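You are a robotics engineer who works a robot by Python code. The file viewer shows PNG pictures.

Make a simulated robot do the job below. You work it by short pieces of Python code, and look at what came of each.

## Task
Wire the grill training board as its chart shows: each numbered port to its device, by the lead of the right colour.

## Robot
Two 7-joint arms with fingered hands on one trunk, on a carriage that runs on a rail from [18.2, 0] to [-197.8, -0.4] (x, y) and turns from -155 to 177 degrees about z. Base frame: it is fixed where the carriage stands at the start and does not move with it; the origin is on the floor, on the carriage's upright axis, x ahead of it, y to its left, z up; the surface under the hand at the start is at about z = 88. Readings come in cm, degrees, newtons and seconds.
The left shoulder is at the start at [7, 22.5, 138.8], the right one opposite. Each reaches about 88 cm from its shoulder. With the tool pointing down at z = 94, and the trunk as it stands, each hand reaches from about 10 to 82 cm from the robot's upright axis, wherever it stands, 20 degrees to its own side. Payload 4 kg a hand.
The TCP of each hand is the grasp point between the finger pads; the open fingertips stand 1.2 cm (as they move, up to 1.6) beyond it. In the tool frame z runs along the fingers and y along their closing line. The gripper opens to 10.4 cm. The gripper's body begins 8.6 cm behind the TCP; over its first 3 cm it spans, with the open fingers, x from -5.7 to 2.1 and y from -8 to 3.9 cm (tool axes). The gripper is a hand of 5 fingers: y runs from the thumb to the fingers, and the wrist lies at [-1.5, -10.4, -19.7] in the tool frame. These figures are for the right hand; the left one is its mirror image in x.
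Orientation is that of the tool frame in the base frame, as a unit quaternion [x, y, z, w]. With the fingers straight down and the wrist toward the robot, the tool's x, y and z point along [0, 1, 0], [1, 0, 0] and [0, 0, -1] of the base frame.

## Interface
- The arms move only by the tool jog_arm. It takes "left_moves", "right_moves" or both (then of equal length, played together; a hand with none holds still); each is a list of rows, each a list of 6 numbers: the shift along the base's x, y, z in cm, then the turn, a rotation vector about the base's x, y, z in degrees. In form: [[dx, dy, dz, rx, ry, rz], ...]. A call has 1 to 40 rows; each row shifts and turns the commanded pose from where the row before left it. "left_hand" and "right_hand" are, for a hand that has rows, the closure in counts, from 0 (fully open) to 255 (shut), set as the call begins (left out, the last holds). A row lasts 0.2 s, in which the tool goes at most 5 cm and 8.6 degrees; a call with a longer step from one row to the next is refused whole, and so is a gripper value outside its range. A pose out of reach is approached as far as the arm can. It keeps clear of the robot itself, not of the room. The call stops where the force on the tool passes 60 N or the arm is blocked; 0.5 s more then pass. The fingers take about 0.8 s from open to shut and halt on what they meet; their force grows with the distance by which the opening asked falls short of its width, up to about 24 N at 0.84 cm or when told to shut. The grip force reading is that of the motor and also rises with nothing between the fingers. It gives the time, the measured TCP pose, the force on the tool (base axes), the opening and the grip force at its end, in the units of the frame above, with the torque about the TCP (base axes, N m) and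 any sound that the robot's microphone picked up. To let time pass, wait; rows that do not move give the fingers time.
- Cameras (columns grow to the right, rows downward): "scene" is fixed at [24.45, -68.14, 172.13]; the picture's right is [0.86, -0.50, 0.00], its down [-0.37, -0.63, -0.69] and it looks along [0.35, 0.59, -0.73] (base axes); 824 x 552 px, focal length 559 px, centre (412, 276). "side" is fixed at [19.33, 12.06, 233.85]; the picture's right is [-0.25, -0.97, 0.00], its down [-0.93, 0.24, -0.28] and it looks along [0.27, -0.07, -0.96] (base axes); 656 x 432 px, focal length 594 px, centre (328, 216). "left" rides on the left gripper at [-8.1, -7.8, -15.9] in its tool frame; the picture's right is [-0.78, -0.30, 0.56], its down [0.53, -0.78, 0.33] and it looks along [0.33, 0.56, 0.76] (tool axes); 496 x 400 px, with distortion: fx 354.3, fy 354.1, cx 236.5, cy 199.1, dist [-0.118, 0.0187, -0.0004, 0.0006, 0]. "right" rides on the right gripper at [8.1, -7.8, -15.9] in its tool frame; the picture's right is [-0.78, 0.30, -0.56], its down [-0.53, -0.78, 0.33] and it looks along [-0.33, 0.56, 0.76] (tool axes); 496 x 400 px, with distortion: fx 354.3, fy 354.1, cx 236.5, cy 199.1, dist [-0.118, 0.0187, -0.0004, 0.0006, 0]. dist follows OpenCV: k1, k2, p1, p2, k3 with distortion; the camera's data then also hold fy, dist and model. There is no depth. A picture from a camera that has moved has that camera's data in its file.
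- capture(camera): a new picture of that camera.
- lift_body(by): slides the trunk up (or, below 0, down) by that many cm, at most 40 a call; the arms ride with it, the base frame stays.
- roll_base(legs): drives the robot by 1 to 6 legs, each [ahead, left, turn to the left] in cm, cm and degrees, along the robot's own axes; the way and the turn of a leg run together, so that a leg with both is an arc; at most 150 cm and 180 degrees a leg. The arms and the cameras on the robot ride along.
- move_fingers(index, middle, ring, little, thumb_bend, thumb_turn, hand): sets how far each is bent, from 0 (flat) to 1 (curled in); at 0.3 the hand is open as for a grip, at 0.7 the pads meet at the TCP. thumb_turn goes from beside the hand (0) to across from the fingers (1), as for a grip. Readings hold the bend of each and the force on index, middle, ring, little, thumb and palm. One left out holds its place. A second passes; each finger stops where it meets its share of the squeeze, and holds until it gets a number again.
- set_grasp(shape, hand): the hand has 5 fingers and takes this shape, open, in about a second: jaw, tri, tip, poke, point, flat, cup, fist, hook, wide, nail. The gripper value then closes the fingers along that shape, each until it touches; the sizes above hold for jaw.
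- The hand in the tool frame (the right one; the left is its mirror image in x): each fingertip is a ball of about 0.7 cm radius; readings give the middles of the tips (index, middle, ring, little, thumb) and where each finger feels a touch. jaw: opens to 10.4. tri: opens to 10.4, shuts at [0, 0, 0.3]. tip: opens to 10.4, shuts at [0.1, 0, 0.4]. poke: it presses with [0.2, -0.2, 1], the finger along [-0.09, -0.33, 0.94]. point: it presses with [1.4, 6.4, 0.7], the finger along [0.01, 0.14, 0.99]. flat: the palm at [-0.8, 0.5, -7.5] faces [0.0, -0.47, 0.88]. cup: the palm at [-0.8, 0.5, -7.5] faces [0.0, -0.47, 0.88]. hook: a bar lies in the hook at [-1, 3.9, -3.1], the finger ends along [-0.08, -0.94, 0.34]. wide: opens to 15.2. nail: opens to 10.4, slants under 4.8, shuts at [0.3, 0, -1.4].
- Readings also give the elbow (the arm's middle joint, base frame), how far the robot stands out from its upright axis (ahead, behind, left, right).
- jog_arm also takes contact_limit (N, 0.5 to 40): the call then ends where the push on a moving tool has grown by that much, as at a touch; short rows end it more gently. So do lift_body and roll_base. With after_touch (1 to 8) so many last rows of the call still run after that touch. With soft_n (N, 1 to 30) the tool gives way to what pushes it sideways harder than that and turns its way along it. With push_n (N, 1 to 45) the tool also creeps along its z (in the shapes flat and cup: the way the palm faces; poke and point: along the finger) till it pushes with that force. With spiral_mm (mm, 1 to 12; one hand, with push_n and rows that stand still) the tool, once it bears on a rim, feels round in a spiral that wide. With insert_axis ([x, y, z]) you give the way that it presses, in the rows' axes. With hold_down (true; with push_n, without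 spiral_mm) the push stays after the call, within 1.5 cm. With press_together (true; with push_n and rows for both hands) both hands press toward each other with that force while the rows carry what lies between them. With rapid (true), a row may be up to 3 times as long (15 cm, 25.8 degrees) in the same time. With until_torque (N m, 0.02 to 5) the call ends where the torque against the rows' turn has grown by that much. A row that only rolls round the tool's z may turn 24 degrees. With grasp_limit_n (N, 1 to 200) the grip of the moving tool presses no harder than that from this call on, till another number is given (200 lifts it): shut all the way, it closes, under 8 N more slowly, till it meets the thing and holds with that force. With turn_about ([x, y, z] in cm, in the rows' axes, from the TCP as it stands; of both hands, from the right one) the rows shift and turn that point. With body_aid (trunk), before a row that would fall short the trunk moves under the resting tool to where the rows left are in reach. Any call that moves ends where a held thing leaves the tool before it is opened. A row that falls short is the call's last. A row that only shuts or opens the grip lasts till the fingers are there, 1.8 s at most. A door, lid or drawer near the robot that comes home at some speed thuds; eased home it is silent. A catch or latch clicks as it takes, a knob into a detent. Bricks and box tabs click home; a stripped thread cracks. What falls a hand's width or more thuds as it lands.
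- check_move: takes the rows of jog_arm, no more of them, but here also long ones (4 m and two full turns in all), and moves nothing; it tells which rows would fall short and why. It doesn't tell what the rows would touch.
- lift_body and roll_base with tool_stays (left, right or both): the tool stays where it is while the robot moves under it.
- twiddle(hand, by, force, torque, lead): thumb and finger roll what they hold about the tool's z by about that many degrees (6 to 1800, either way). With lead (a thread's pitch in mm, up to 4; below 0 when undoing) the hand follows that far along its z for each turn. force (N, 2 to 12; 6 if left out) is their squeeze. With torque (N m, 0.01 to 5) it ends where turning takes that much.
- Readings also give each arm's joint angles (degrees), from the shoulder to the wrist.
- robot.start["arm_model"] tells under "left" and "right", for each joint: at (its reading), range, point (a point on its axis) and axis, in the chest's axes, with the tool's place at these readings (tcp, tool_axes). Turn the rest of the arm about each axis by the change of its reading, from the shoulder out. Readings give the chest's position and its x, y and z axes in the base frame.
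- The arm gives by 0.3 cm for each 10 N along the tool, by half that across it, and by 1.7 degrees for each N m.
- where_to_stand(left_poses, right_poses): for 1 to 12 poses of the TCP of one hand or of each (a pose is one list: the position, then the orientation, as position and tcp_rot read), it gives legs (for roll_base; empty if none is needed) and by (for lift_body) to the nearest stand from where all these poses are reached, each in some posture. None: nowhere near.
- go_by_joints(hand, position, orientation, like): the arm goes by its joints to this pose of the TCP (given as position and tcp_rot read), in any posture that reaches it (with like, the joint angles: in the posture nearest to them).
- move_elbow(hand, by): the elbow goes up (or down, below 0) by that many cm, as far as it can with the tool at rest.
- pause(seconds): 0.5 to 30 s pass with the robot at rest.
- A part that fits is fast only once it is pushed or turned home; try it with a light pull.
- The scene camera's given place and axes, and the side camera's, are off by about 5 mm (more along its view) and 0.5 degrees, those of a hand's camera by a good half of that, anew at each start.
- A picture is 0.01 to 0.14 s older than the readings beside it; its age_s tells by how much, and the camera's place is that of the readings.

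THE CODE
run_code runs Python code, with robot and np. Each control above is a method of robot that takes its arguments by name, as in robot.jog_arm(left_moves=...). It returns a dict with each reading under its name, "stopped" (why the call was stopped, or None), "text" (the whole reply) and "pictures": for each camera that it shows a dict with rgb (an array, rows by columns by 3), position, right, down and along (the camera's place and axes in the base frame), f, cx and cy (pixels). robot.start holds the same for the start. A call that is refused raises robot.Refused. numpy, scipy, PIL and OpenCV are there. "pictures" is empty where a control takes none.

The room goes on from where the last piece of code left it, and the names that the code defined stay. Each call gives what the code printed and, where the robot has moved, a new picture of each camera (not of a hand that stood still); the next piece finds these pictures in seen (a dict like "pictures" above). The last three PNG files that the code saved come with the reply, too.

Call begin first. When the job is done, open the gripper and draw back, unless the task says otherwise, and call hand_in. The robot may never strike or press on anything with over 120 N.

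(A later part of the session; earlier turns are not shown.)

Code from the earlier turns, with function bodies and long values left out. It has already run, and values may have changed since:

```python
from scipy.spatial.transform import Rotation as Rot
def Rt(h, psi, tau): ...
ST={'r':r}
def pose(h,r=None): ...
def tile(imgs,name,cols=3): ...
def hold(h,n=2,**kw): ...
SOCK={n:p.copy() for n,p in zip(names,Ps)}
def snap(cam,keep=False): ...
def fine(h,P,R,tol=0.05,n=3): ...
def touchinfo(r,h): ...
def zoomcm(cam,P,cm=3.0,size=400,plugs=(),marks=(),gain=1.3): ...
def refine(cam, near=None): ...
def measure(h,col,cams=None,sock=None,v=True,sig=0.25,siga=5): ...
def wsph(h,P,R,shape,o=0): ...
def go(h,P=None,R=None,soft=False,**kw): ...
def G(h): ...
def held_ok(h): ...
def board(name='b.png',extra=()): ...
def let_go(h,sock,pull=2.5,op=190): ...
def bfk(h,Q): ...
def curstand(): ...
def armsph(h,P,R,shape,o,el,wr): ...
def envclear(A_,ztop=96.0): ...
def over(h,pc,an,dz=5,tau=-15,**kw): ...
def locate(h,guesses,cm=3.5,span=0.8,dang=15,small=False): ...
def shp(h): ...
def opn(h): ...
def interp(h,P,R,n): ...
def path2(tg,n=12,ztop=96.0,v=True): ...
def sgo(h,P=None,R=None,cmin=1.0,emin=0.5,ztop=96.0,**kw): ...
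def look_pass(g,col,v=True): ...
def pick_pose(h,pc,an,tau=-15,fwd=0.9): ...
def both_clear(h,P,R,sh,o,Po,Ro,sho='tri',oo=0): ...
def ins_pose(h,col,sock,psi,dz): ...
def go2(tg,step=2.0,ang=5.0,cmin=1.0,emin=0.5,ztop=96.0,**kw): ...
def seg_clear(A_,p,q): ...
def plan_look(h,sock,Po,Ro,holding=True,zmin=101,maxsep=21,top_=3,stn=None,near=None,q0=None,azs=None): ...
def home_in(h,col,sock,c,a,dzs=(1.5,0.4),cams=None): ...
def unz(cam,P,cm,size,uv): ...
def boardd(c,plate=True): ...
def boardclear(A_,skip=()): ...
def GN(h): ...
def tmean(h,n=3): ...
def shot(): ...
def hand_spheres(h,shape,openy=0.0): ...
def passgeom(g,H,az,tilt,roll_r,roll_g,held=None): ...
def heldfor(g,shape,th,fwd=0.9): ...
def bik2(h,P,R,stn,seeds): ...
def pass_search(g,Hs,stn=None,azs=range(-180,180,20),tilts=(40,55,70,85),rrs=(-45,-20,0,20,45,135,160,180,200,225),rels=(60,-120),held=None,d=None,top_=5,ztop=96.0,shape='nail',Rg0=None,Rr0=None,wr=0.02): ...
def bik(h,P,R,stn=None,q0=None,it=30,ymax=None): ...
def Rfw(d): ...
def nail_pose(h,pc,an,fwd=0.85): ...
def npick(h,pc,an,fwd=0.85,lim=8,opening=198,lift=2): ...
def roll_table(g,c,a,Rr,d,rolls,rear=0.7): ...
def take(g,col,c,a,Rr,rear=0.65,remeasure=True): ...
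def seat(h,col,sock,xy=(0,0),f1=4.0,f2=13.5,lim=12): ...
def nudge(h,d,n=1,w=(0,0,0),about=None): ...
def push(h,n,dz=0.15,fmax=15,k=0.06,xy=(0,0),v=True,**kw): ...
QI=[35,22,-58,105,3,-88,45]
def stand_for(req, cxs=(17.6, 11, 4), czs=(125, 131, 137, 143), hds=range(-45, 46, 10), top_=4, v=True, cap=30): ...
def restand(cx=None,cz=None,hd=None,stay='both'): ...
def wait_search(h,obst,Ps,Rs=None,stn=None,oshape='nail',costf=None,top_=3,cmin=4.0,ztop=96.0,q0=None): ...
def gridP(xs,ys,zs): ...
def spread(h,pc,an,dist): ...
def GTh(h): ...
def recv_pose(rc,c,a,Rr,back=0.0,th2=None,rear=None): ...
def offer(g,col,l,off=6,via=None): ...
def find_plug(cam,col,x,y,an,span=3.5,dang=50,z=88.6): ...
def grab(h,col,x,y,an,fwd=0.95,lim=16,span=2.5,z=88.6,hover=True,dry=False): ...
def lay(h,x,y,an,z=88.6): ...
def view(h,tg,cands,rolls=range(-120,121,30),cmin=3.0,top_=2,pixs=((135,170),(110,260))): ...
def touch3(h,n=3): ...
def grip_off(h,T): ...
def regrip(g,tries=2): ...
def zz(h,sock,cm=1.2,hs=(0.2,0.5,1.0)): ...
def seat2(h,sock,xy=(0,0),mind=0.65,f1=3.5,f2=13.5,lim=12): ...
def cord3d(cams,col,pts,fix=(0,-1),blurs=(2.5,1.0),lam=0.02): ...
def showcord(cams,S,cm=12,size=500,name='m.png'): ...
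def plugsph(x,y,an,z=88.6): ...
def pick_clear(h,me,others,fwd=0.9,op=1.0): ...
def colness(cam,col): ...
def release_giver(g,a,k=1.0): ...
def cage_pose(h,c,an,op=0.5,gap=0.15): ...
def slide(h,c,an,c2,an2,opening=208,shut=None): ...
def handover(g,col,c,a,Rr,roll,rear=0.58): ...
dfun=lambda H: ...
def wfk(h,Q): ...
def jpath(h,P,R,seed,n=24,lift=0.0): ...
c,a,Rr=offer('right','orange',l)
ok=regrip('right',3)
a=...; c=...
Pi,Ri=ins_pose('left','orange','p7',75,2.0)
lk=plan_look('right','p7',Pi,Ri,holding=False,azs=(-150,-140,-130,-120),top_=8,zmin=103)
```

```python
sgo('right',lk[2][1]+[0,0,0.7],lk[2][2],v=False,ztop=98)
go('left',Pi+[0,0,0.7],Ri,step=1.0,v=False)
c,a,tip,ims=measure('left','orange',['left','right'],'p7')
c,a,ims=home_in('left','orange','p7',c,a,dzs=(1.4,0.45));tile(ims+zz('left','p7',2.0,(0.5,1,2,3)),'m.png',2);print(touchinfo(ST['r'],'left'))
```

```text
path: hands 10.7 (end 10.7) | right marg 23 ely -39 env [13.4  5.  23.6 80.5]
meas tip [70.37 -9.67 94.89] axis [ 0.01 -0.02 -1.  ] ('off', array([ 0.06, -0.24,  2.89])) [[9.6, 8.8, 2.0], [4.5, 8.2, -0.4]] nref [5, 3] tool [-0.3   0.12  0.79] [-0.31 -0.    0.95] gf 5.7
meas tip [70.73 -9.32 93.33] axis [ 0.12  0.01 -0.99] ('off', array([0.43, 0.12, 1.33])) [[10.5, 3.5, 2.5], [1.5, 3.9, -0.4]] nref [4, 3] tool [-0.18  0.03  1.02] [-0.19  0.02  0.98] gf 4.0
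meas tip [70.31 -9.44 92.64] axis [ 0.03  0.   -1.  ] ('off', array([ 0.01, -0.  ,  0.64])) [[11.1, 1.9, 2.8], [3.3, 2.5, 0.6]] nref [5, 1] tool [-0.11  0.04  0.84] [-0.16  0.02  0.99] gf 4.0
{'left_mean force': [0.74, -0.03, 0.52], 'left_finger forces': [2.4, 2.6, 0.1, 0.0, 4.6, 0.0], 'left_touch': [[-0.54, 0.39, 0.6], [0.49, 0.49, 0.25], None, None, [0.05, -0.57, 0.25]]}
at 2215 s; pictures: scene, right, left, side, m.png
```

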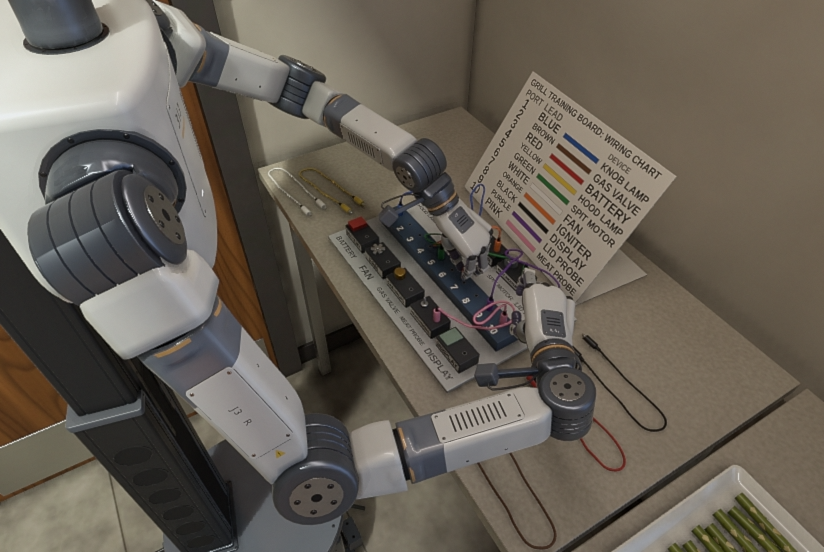

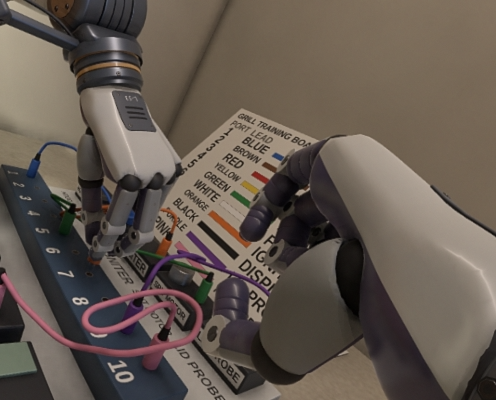

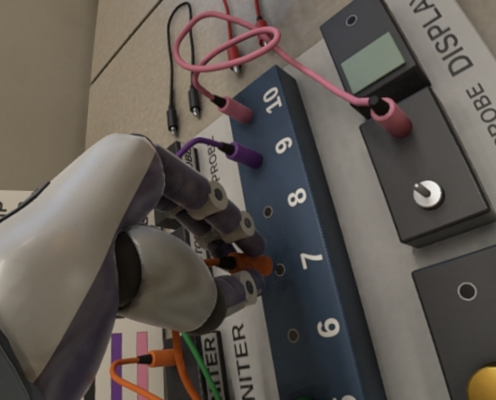

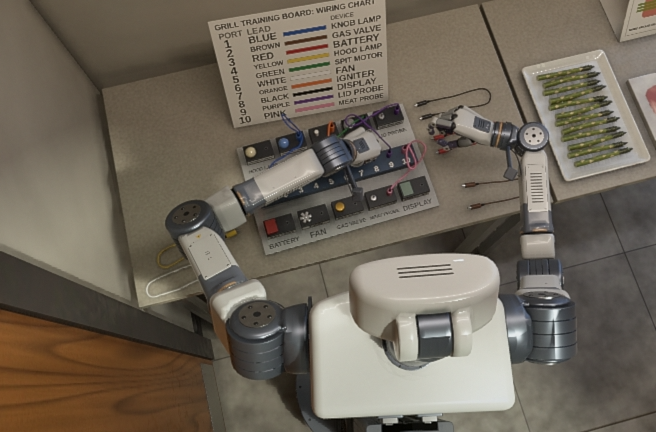

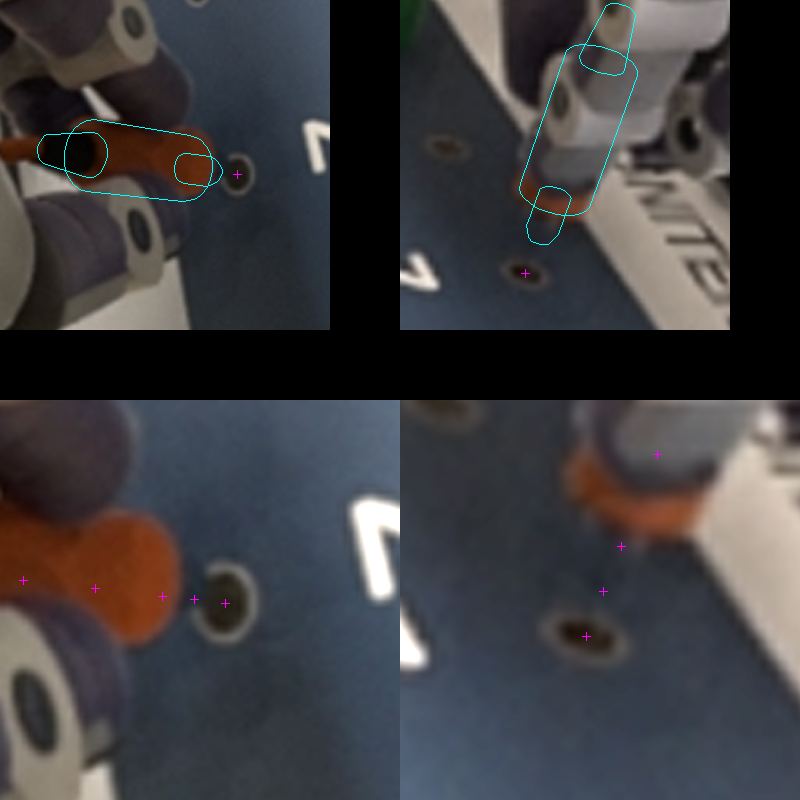

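```python
s=seat2('left','p7',xy=(0.06,0.11),mind=0.8)
tile(zz('left','p7',2.0,()),'m.png',2)
```

```text
entered 0.94 {'left_mean force': [0.3, -0.46, 3.57], 'left_finger forces': [4.2, 4.3, 0.1, 0.0, 6.3, 0.0], 'left_touch': [[-0.54, 0.38, 0.48], [0.66, 0.68, 0.31], None, None, [-0.02, -0.5, 0.36]]}
0 [70.38 -9.26 94.72] F [0.05 0.52 4.52] ff [6.3, 7.9, 11.9] ty [0.42, 0.5, -0.42]
1 [70.46 -9.24 94.77] F [0.2  0.09 5.79] ff [6.1, 8.1, 12.4] ty [0.49, 0.49, -0.4]
2 [70.34 -9.32 94.52] F [0.13 0.65 7.34] ff [6.1, 8.1, 12.8] ty [0.4, 0.53, -0.38]
3 [70.24 -9.38 94.45] F [-0.07  0.2   8.45] ff [6.3, 8.0, 13.4] ty [0.33, 0.5, -0.42]
4 [70.34 -9.29 94.36] F [-0.17  1.17 10.7 ] ff [5.9, 8.4, 14.1] ty [0.39, 0.54, -0.39]
5 [70.3  -9.32 94.23] F [-0.05  0.03 12.08] ff [5.8, 9.4, 13.6] ty [0.42, 0.45, -0.44]
  >> heard: snap
6 [70.29 -9.33 94.12] F [-0.46  0.72 10.73] ff [5.9, 9.0, 13.7] ty [0.29, 0.46, -0.37]
snap travel 1.62
at 2231 s; pictures: scene, left, side, m.png
```

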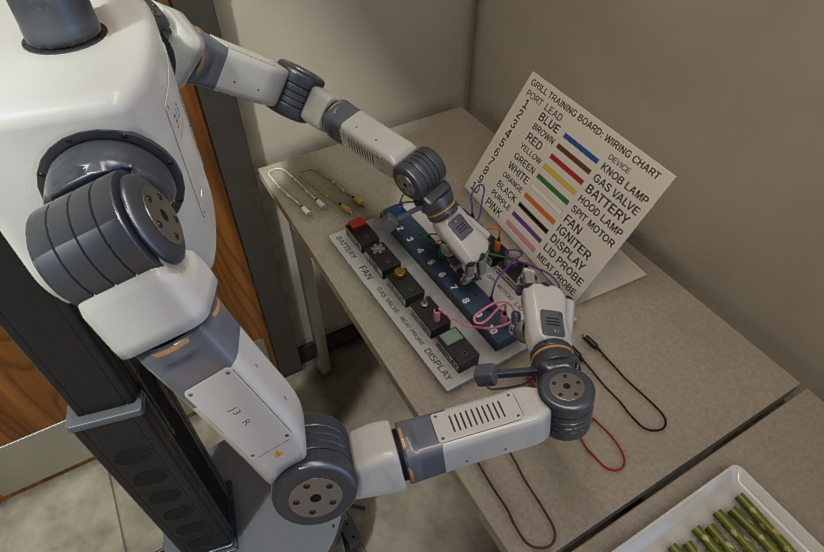

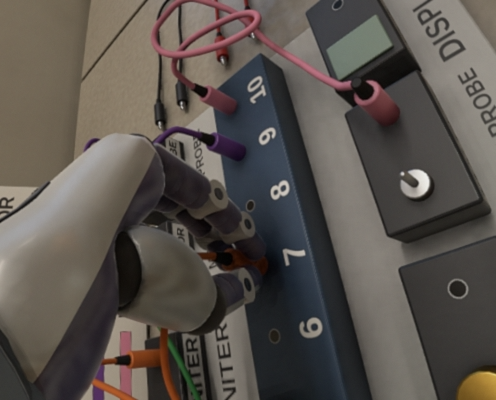

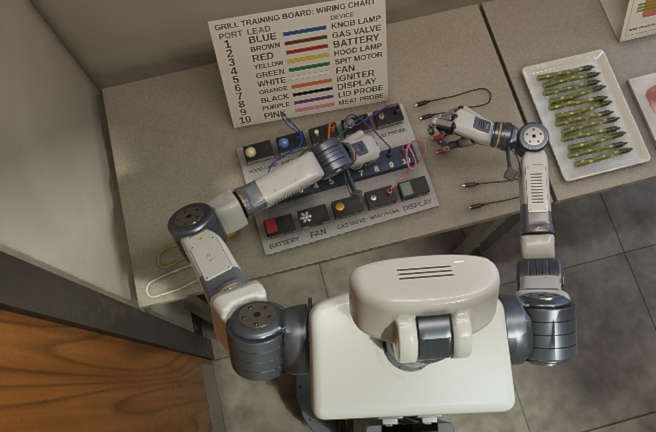

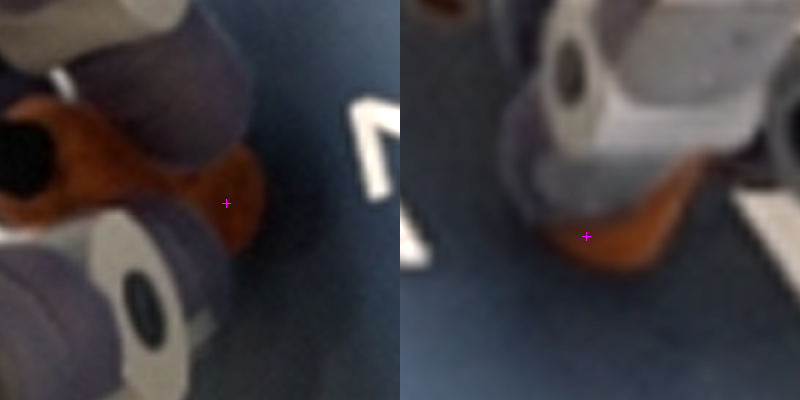

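```python
okp=let_go('left','p7');print(okp,touchinfo(ST['r'],'left'))
im=[zoomcm(snap(n),SOCK['p7']+[1,1,5],9,533) for n in('left','right')]
if okp:
    go('left',pose('left')[0]+[-1.5,0,3],None,step=0.7,v=False,contact_limit=3)
    go('left',pose('left')[0]+[-1.5,0,7],None,step=1.2,v=False,contact_limit=3)
    sgo('right',[62,-32,114],Rt('right',20,0),v=False)
board(extra=im)
```

```text
pull [-1.82, -0.63, -2.94] rose 0.10 gf 11.6
open 2.78 [0.1, 0.0, 0.0, 0.1, 0.1, 0.0]
[70.32 -9.09 98.22] None
True {'left_finger forces': [0.0, 0.0, 0.1, 0.0, 0.0, 0.0]}
path: hands 10.9 (end 15.4) | right marg 23 ely -37 env [13.6  6.9 23.8 80.6]
at 2249 s; pictures: scene, right, left, side, b.png
```

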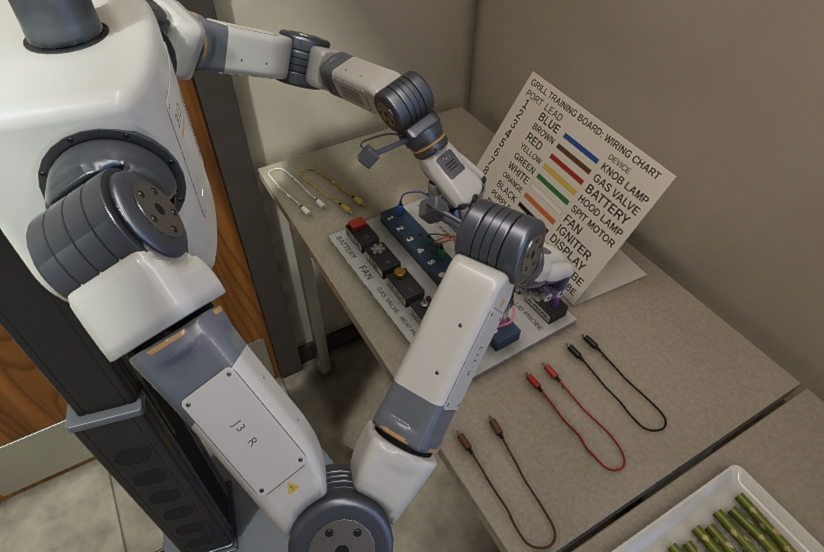

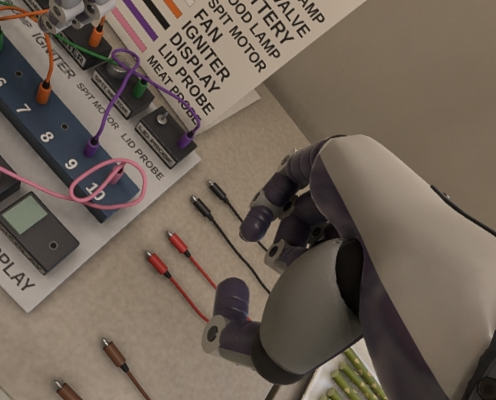

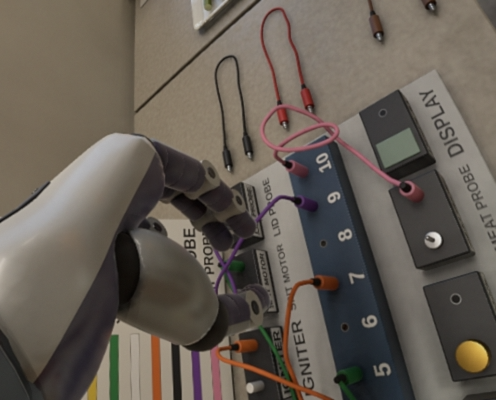

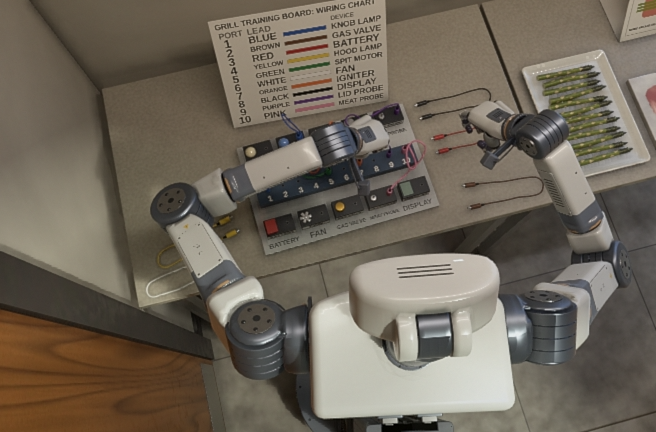

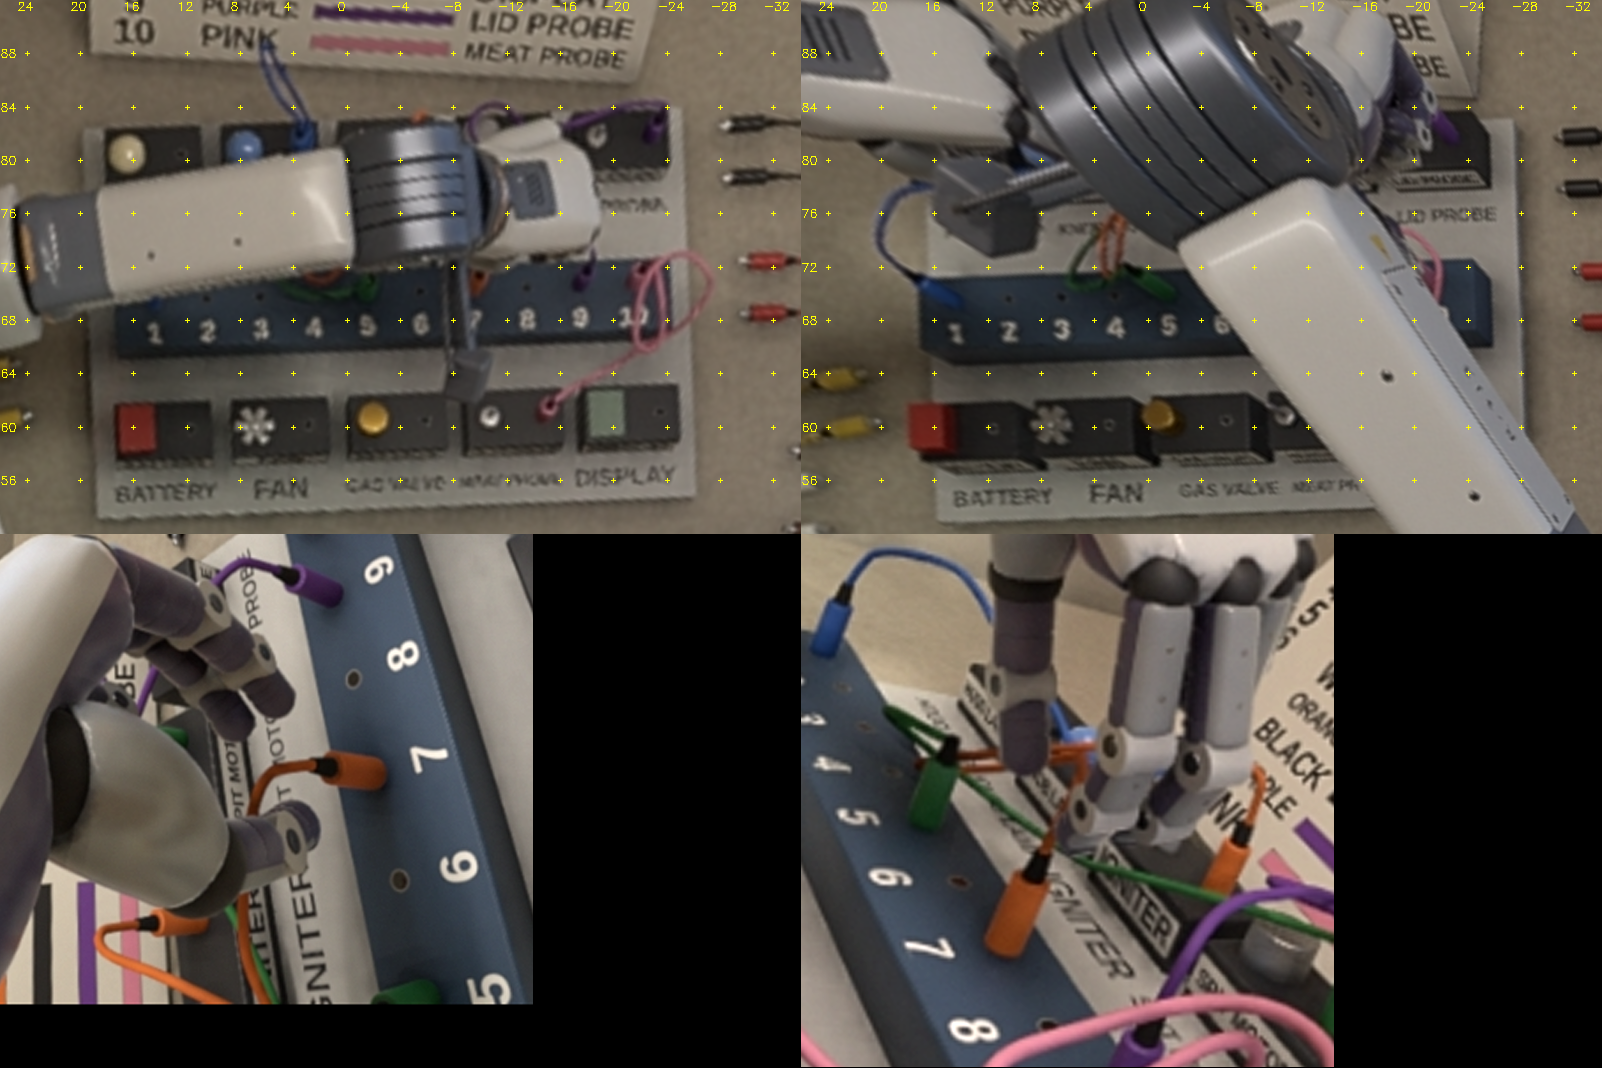

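```python
restand(cx=13,cz=141,hd=-3)
tg=np.array([73,1,94.])
vl=view('left',tg,[(52,16,116),(55,20,116),(52,10,118),(58,22,114)],top_=2)
sgo('left',vl[0][1],vl[0][2],v=False)
vr=view('right',tg,[(55,-22,112),(52,-18,114),(58,-26,114),(54,-24,108)],top_=2)
sgo('right',vr[0][1],vr[0][2],v=False)
cams=[snap(n) for n in('side','scene')]+[refine(snap(n)) for n in('left','right')]
tile([zoomcm(k,tg,11,600) for k in cams],'m.png',2)
```

```text
stand [ 13.2 141.1  -3. ] elbows [50.48, 29.32, 125.01] [26.17, -47.79, 118.72]
3.9 [ 71.8   9.9 106.6] (58, 22, 114) occ 38.4 clr 36.9
4.0 [ 67.2  11.5 105.3] (52, 10, 118) occ 36.4 clr 34.9
path: hands 15.4 (end 36.9) | left marg 41 ely 39 env [16.4  8.4 21.6  6.5]
4.1 [ 64.6 -13.8 100.3] (52, -18, 114) occ 13.4 clr 20.5
4.2 [ 66.9 -13.6 102.9] (52, -18, 114) occ 13.4 clr 17.8
path: hands 20.5 (end 20.5) | right marg 26 ely -37 env [12.   4.  24.1 68.6]
at 2264 s; pictures: scene, right, left, side, m.png
```

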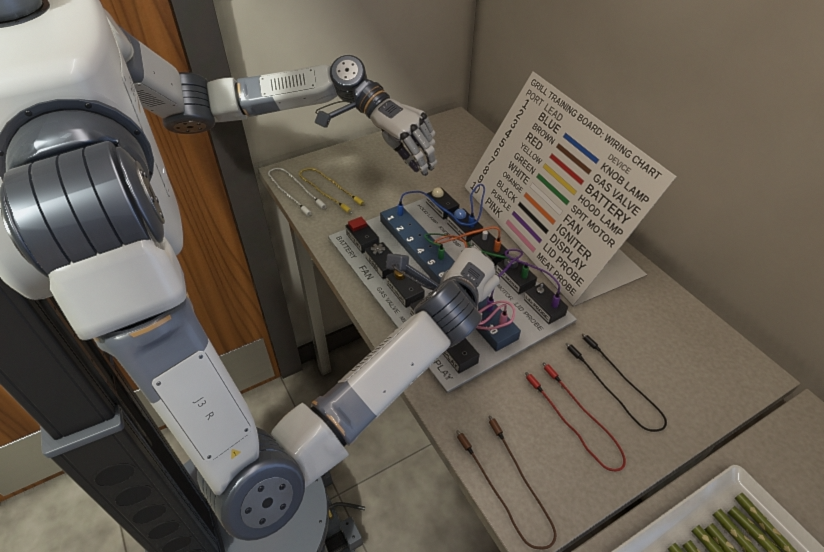

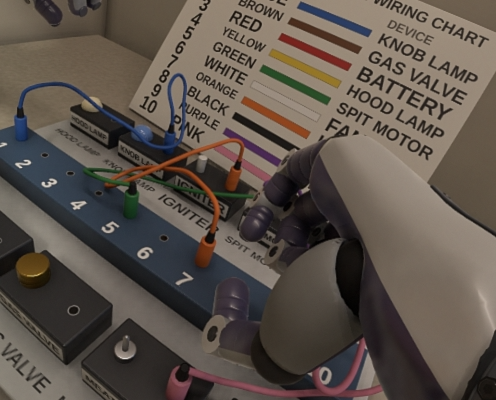

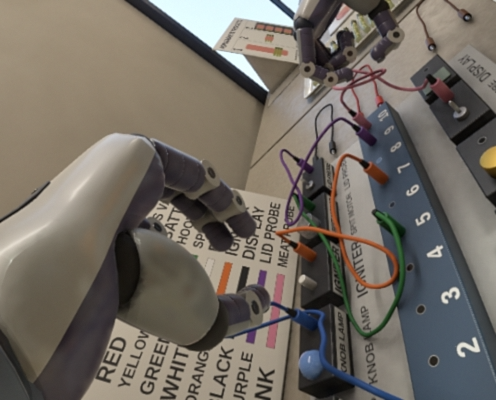

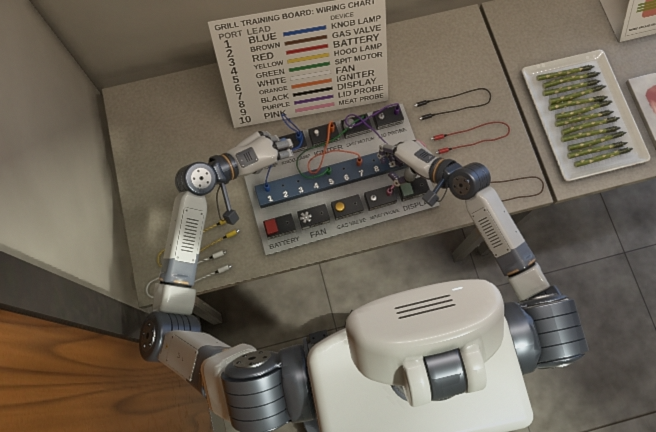

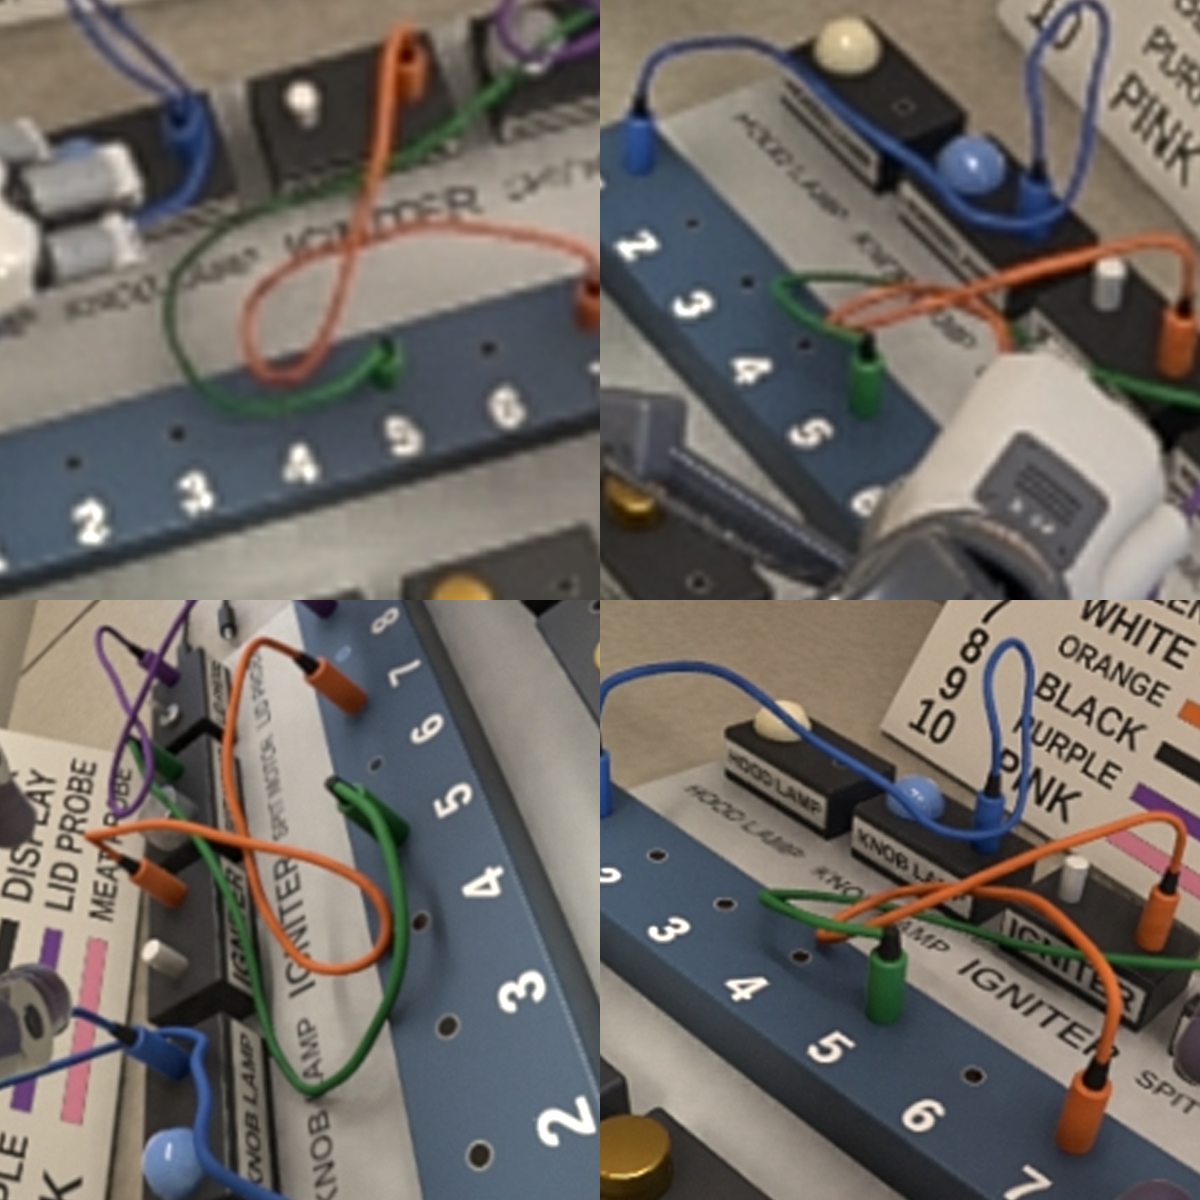

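```python
po,So=cord3d(cams,'orange',[(81.15,-5.15,95.6),(80.8,-5,98.3),(77.5,-3.5,97.5),(73.5,-1,95.3),(70.8,0.8,93.3),(70.6,2.6,92.9),(72.5,3,94.2),(74,0.5,95.8),(74,-3.5,97.3),(72,-7.8,98),(70.5,-9.3,97),(70.3,-9.43,95.6)])
pg,Sg=cord3d(cams,'green',[(70.02,-1.45,95.2),(69.2,0.5,94.6),(68.8,3,94.2),(70.3,5.3,94),(73,6.1,93.6),(76,4.8,93),(77.7,1,92.5),(78.3,-3,92.8),(79.3,-7,94),(80.3,-10.5,95.2),(81.46,-13.93,95.4)])
print(po.round(1));print(pg.round(1))
tile([zoomcm(k,tg,11,500,[],list(So[::3])+list(Sg[::3])) for k in cams],'m.png',2)
```

```text
[[81.2 -5.2 95.6]
 [80.1 -4.5 97.9]
 [76.9 -3.1 97.2]
 [76.  -2.6 96.9]
 [71.5  0.4 94.1]
 [70.7  2.3 92.5]
 [73.4  3.  92.5]
 [74.4 -0.7 95. ]
 [74.1 -1.2 95.4]
 [73.3 -4.3 96.9]
 [71.2 -8.6 97.7]
 [70.3 -9.4 95.6]]
[[ 70.   -1.4  95.2]
 [ 68.7   1.   95.3]
 [ 68.3   2.   95.5]
 [ 68.6   2.1  95.2]
 [ 70.3   4.6  93.2]
 [ 76.6   5.   89.8]
 [ 78.6  -4.2  91.7]
 [ 78.9  -6.1  92.8]
 [ 78.9  -6.4  92.7]
 [ 78.8  -5.9  92.7]
 [ 81.5 -13.9  95.4]]
at 2264 s; pictures: m.png
```

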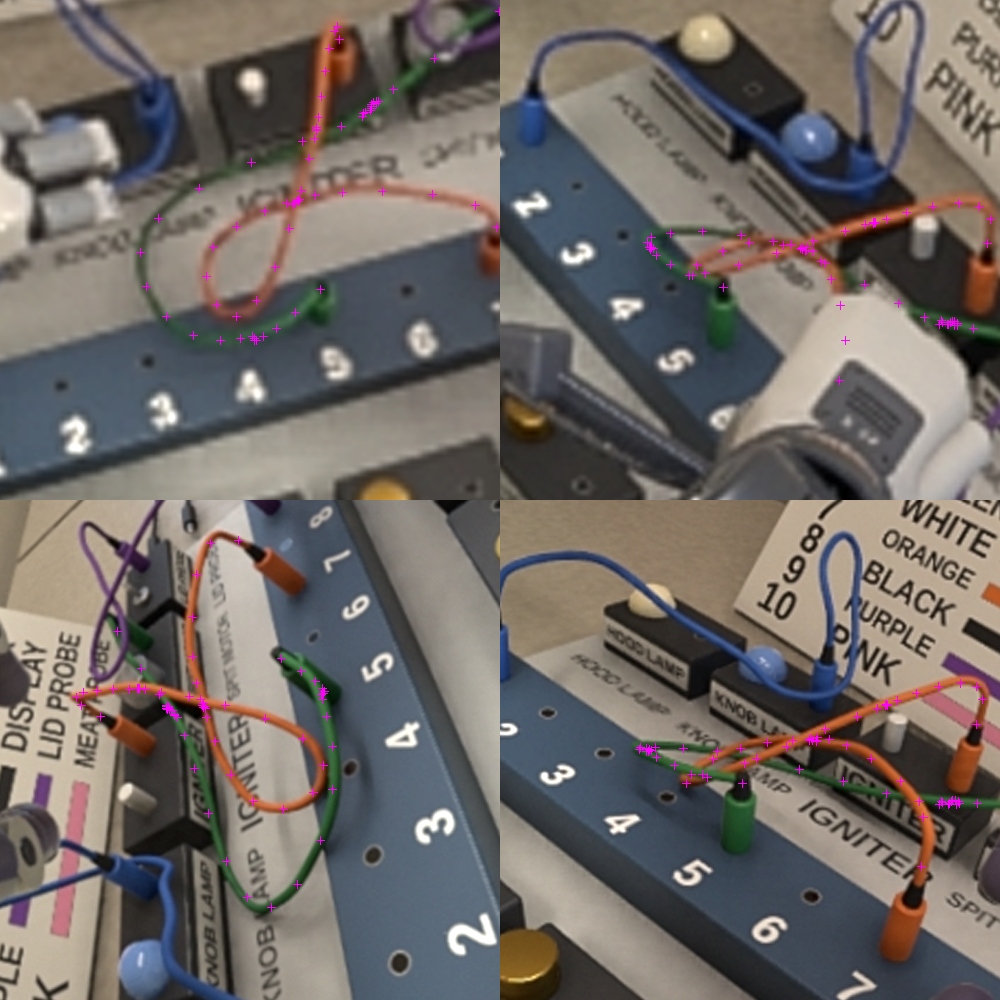

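```python
k=np.argmin(np.linalg.norm(So-[74.1,1.3,93.6],axis=1));P=So[k].copy();print(P,So[k+2]-So[k-2])
R=Rt('left',5,0);print(boardclear(wsph('left',P-[0,0,0.1],R,'tri',0.5)),bik('left',P,R,None,QI,it=40)['marg'])
for Q,psi in (([75.3,3,91.3],75),([75.3,4,90.8],85)): print(boardclear(wsph('left',np.array(Q,float),Rt('left',psi,0),'tri',0.5)))
sgo('right',[62,-20,104],None,v=False)
sgo('left',P+[0,1,10],R,v=False,left_hand=212)
sgo('left',P+[0,0,3.2],R,ztop=93,step=1,v=False);fine('left',P+[0,0,3.2],R)
cams=[refine(snap(n)) for n in('left','right')]
tile([zoomcm(k_,P,5,500,[],[P,pose('left')[0]]) for k_ in cams],'m.png');print(ST['r']['left_grip_width'])
```

```text
[74.39  1.29 93.66] [ 0.28 -1.73  1.14]
[('strip', 0.86), ('p5_p', 1.61)] [36.2]
[('knob_p', 0.36), ('plate', 1.2)]
[('knob_p', 0.28), ('plate', 0.7)]
path: hands 20.3 (end 26.5) | right marg 35 ely -36 env [12.   4.  24.  68.5]
path: hands 15.6 (end 15.6) | left marg 26 ely 39 env [14.6  6.6 16.4  6.7]
path: hands 11.7 (end 11.7) | left marg 33 ely 26 env [ 7.8  2.8 13.4 19.7]
1.74
at 2273 s; pictures: scene, right, left, side, m.png
```

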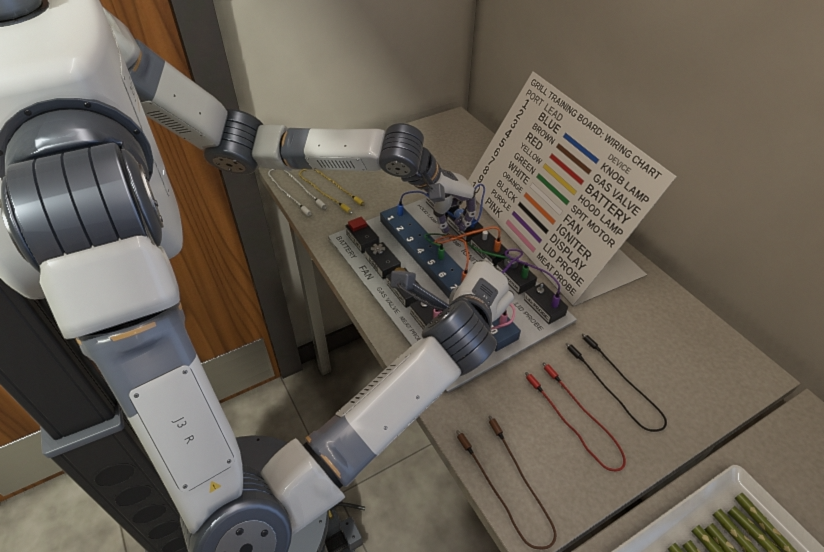

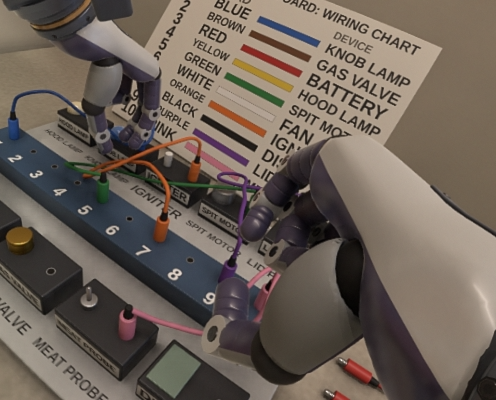

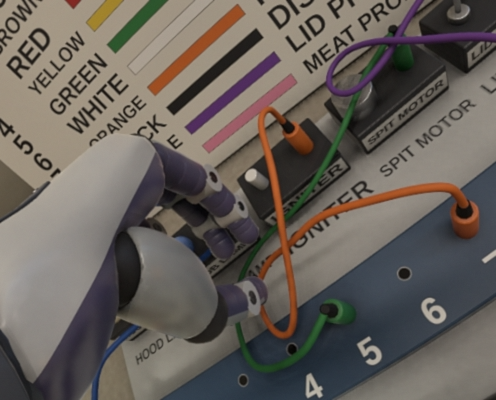

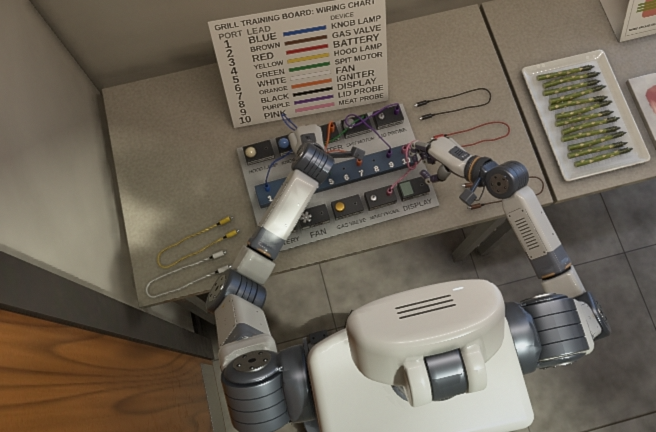

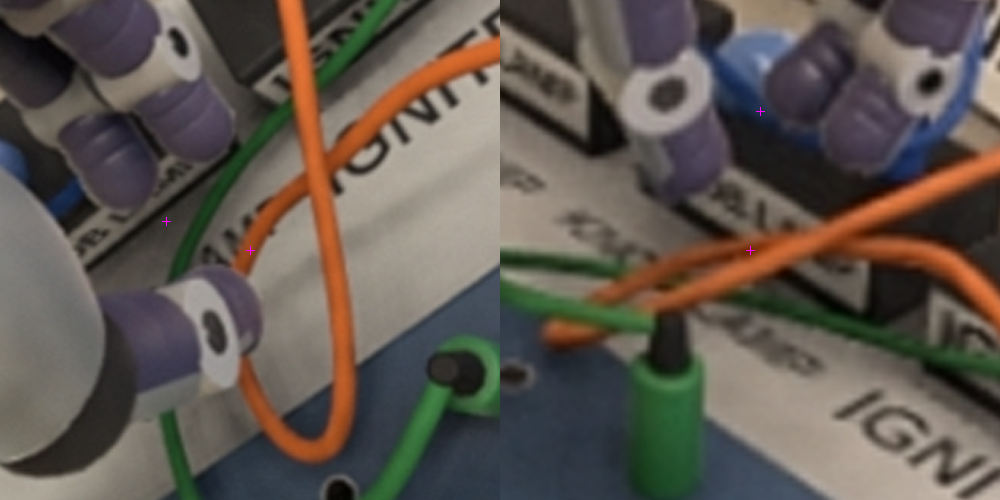

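```python
go('left',P+[0,-0.1,-0.45],R,step=0.6,v=False,contact_limit=4);r=hold('left',6,left_hand=255,grasp_limit_n=6);print(r['left_grip_width'],touchinfo(r,'left'))
ims=[zoomcm(snap('left'),P,5,450)]
for Q,psi in (([75.3,1.5,95.5],20),([76,2.0,95],65),([75.3,2.3,91.3],70)):
    go('left',Q,Rt('left',psi,0),step=0.7,ang=5,v=False,contact_limit=4);print(pose('left')[0],touchinfo(hold('left',2),'left'))
    ims.append(zoomcm(snap('right'),np.array([74,1,94.]),8,450))
ims.append(zoomcm(snap('left'),np.array([73,2,92.]),7,450));ims.append(zoomcm(snap('scene'),np.array([73,2,93.]),9,450))
tile(ims,'m.png')
```

```text
0.0 {'left_mean force': [-0.03, -0.09, 0.13], 'left_finger forces': [0.0, 0.1, 0.0, 0.0, 0.0, 0.0]}
[75.25  1.44 95.71] {'left_mean force': [-0.47, 0.29, 0.18], 'left_finger forces': [0.0, 0.1, 0.0, 0.0, 0.0, 0.0]}
[75.98  1.92 94.71] {'left_mean force': [-0.19, -1.08, 0.11], 'left_finger forces': [0.0, 0.0, 0.1, 0.0, 0.0, 0.0]}
[75.29  2.4  91.49] {'left_mean force': [0.01, -1.99, 0.47], 'left_finger forces': [0.0, 0.0, 0.0, 0.0, 0.1, 0.1]}
at 2285 s; pictures: scene, left, side, m.png
```

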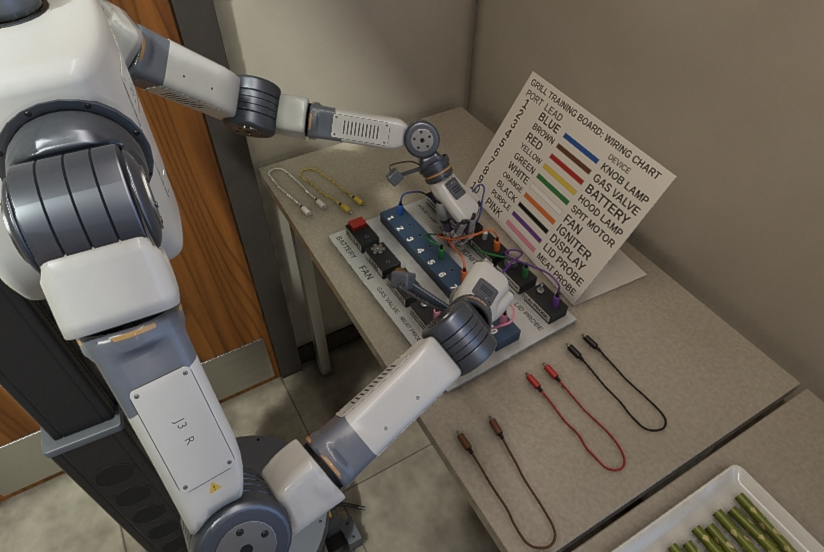

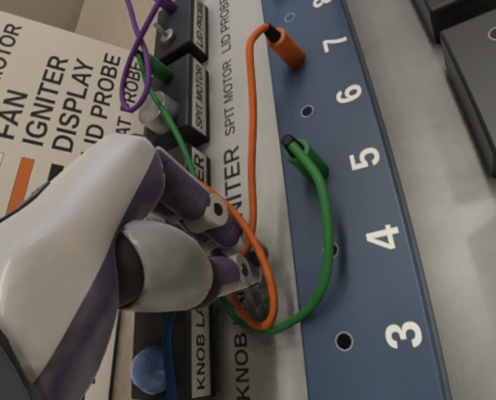

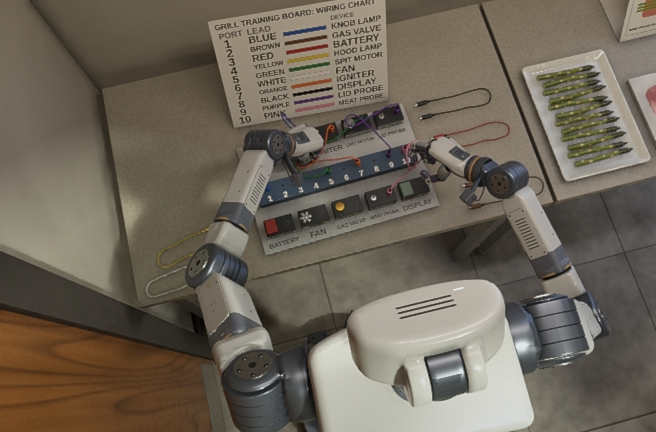

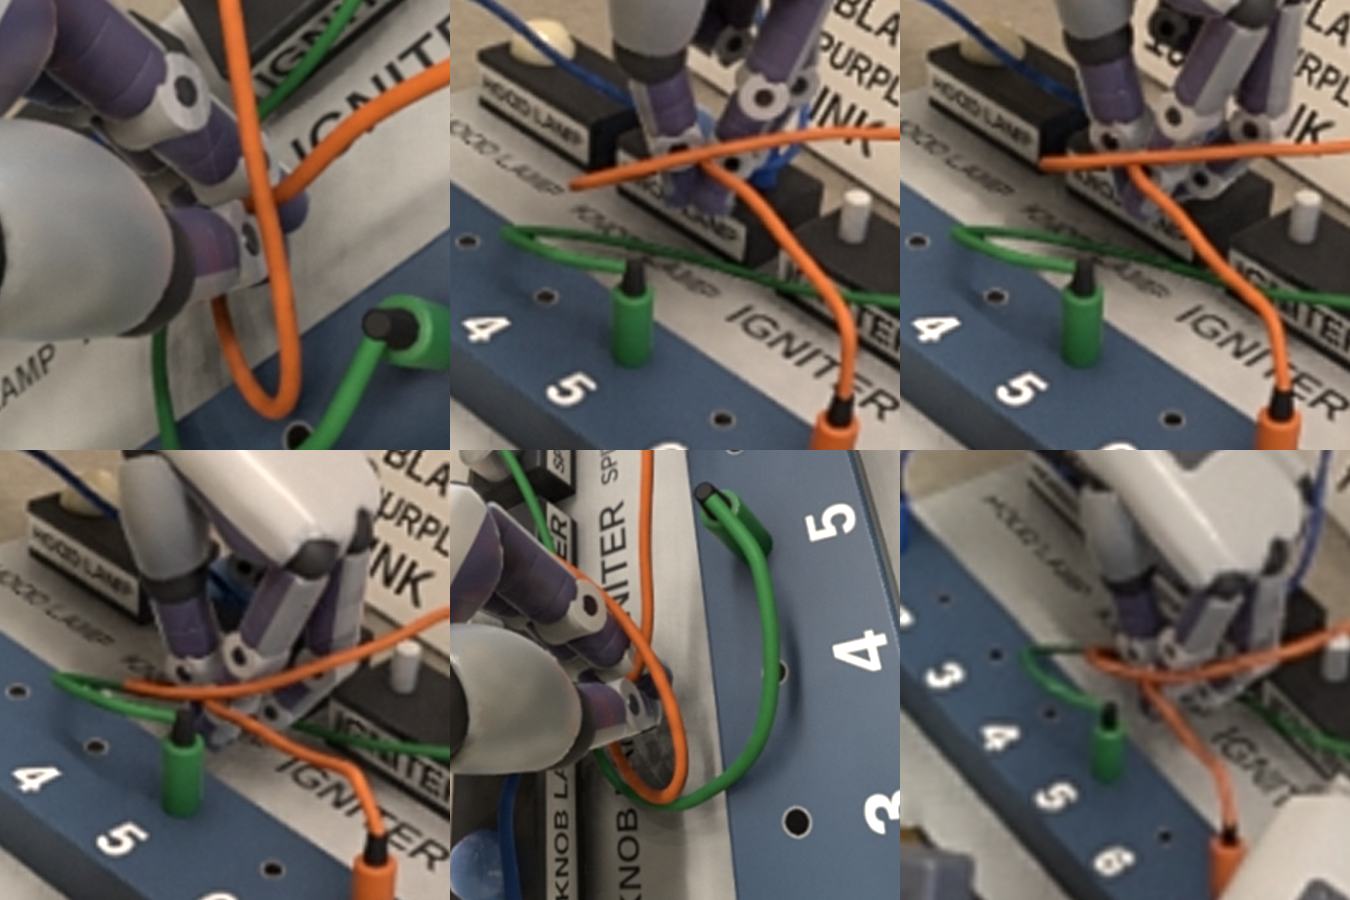

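```python
hold('left',5);hold('left',5,left_hand=218)
go('left',pose('left')[0]+[0,-0.3,3],None,step=0.5,v=False,contact_limit=4)
im1=zoomcm(snap('right'),np.array([74,1,94.]),8,450)
go('left',pose('left')[0]+[0,0,5],None,step=0.8,v=False,contact_limit=4)
tile([im1,zoomcm(snap('right'),np.array([74,1,94.]),8,450),zoomcm(snap('left'),np.array([73,2,92.]),7,450)],'m.png')
```

```text
at 2293 s; pictures: scene, left, side, m.png
```

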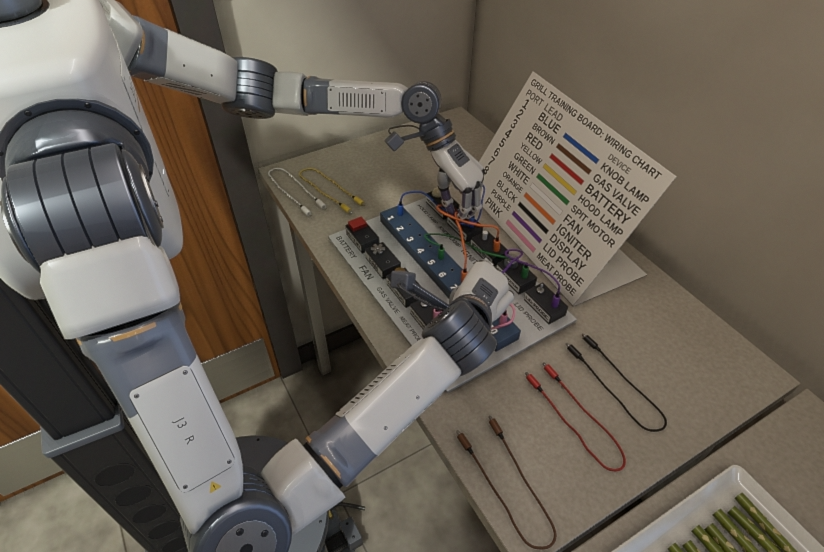

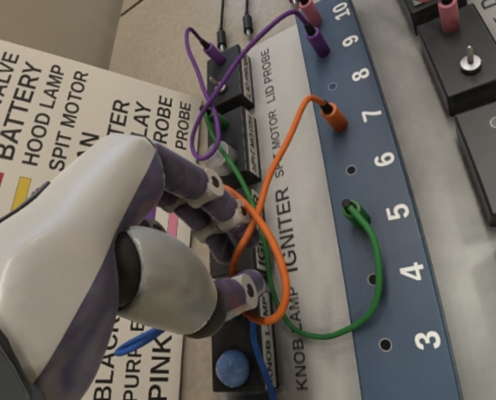

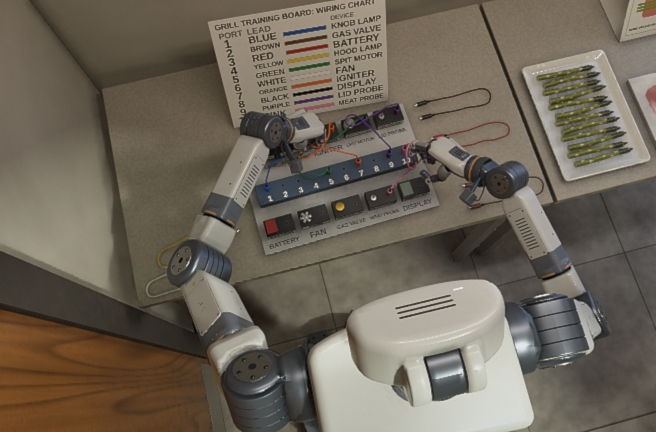

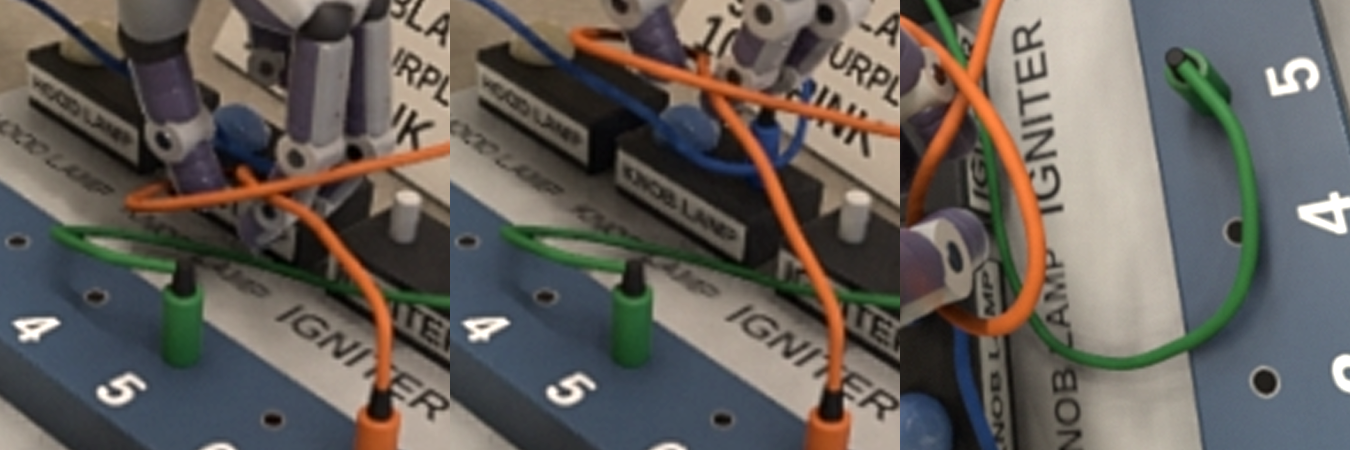

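```python
go('left',[78,0.5,100],None,step=0.6,v=False,contact_limit=3);hold('left',5)
ims=[zoomcm(snap('right'),np.array([76,0,97.]),9,450)]
hold('left',5,left_hand=185)
go('left',[78,-1.2,101.5],None,step=0.5,v=False,contact_limit=3)
ims.append(zoomcm(snap('right'),np.array([76,0,97.]),9,450))
go('left',[78,-1.5,106],None,step=0.7,v=False,contact_limit=3)
ims.append(zoomcm(snap('right'),np.array([76,0,99.]),9,450));tile(ims,'m.png')
```

```text
at 2302 s; pictures: scene, left, side, m.png
```

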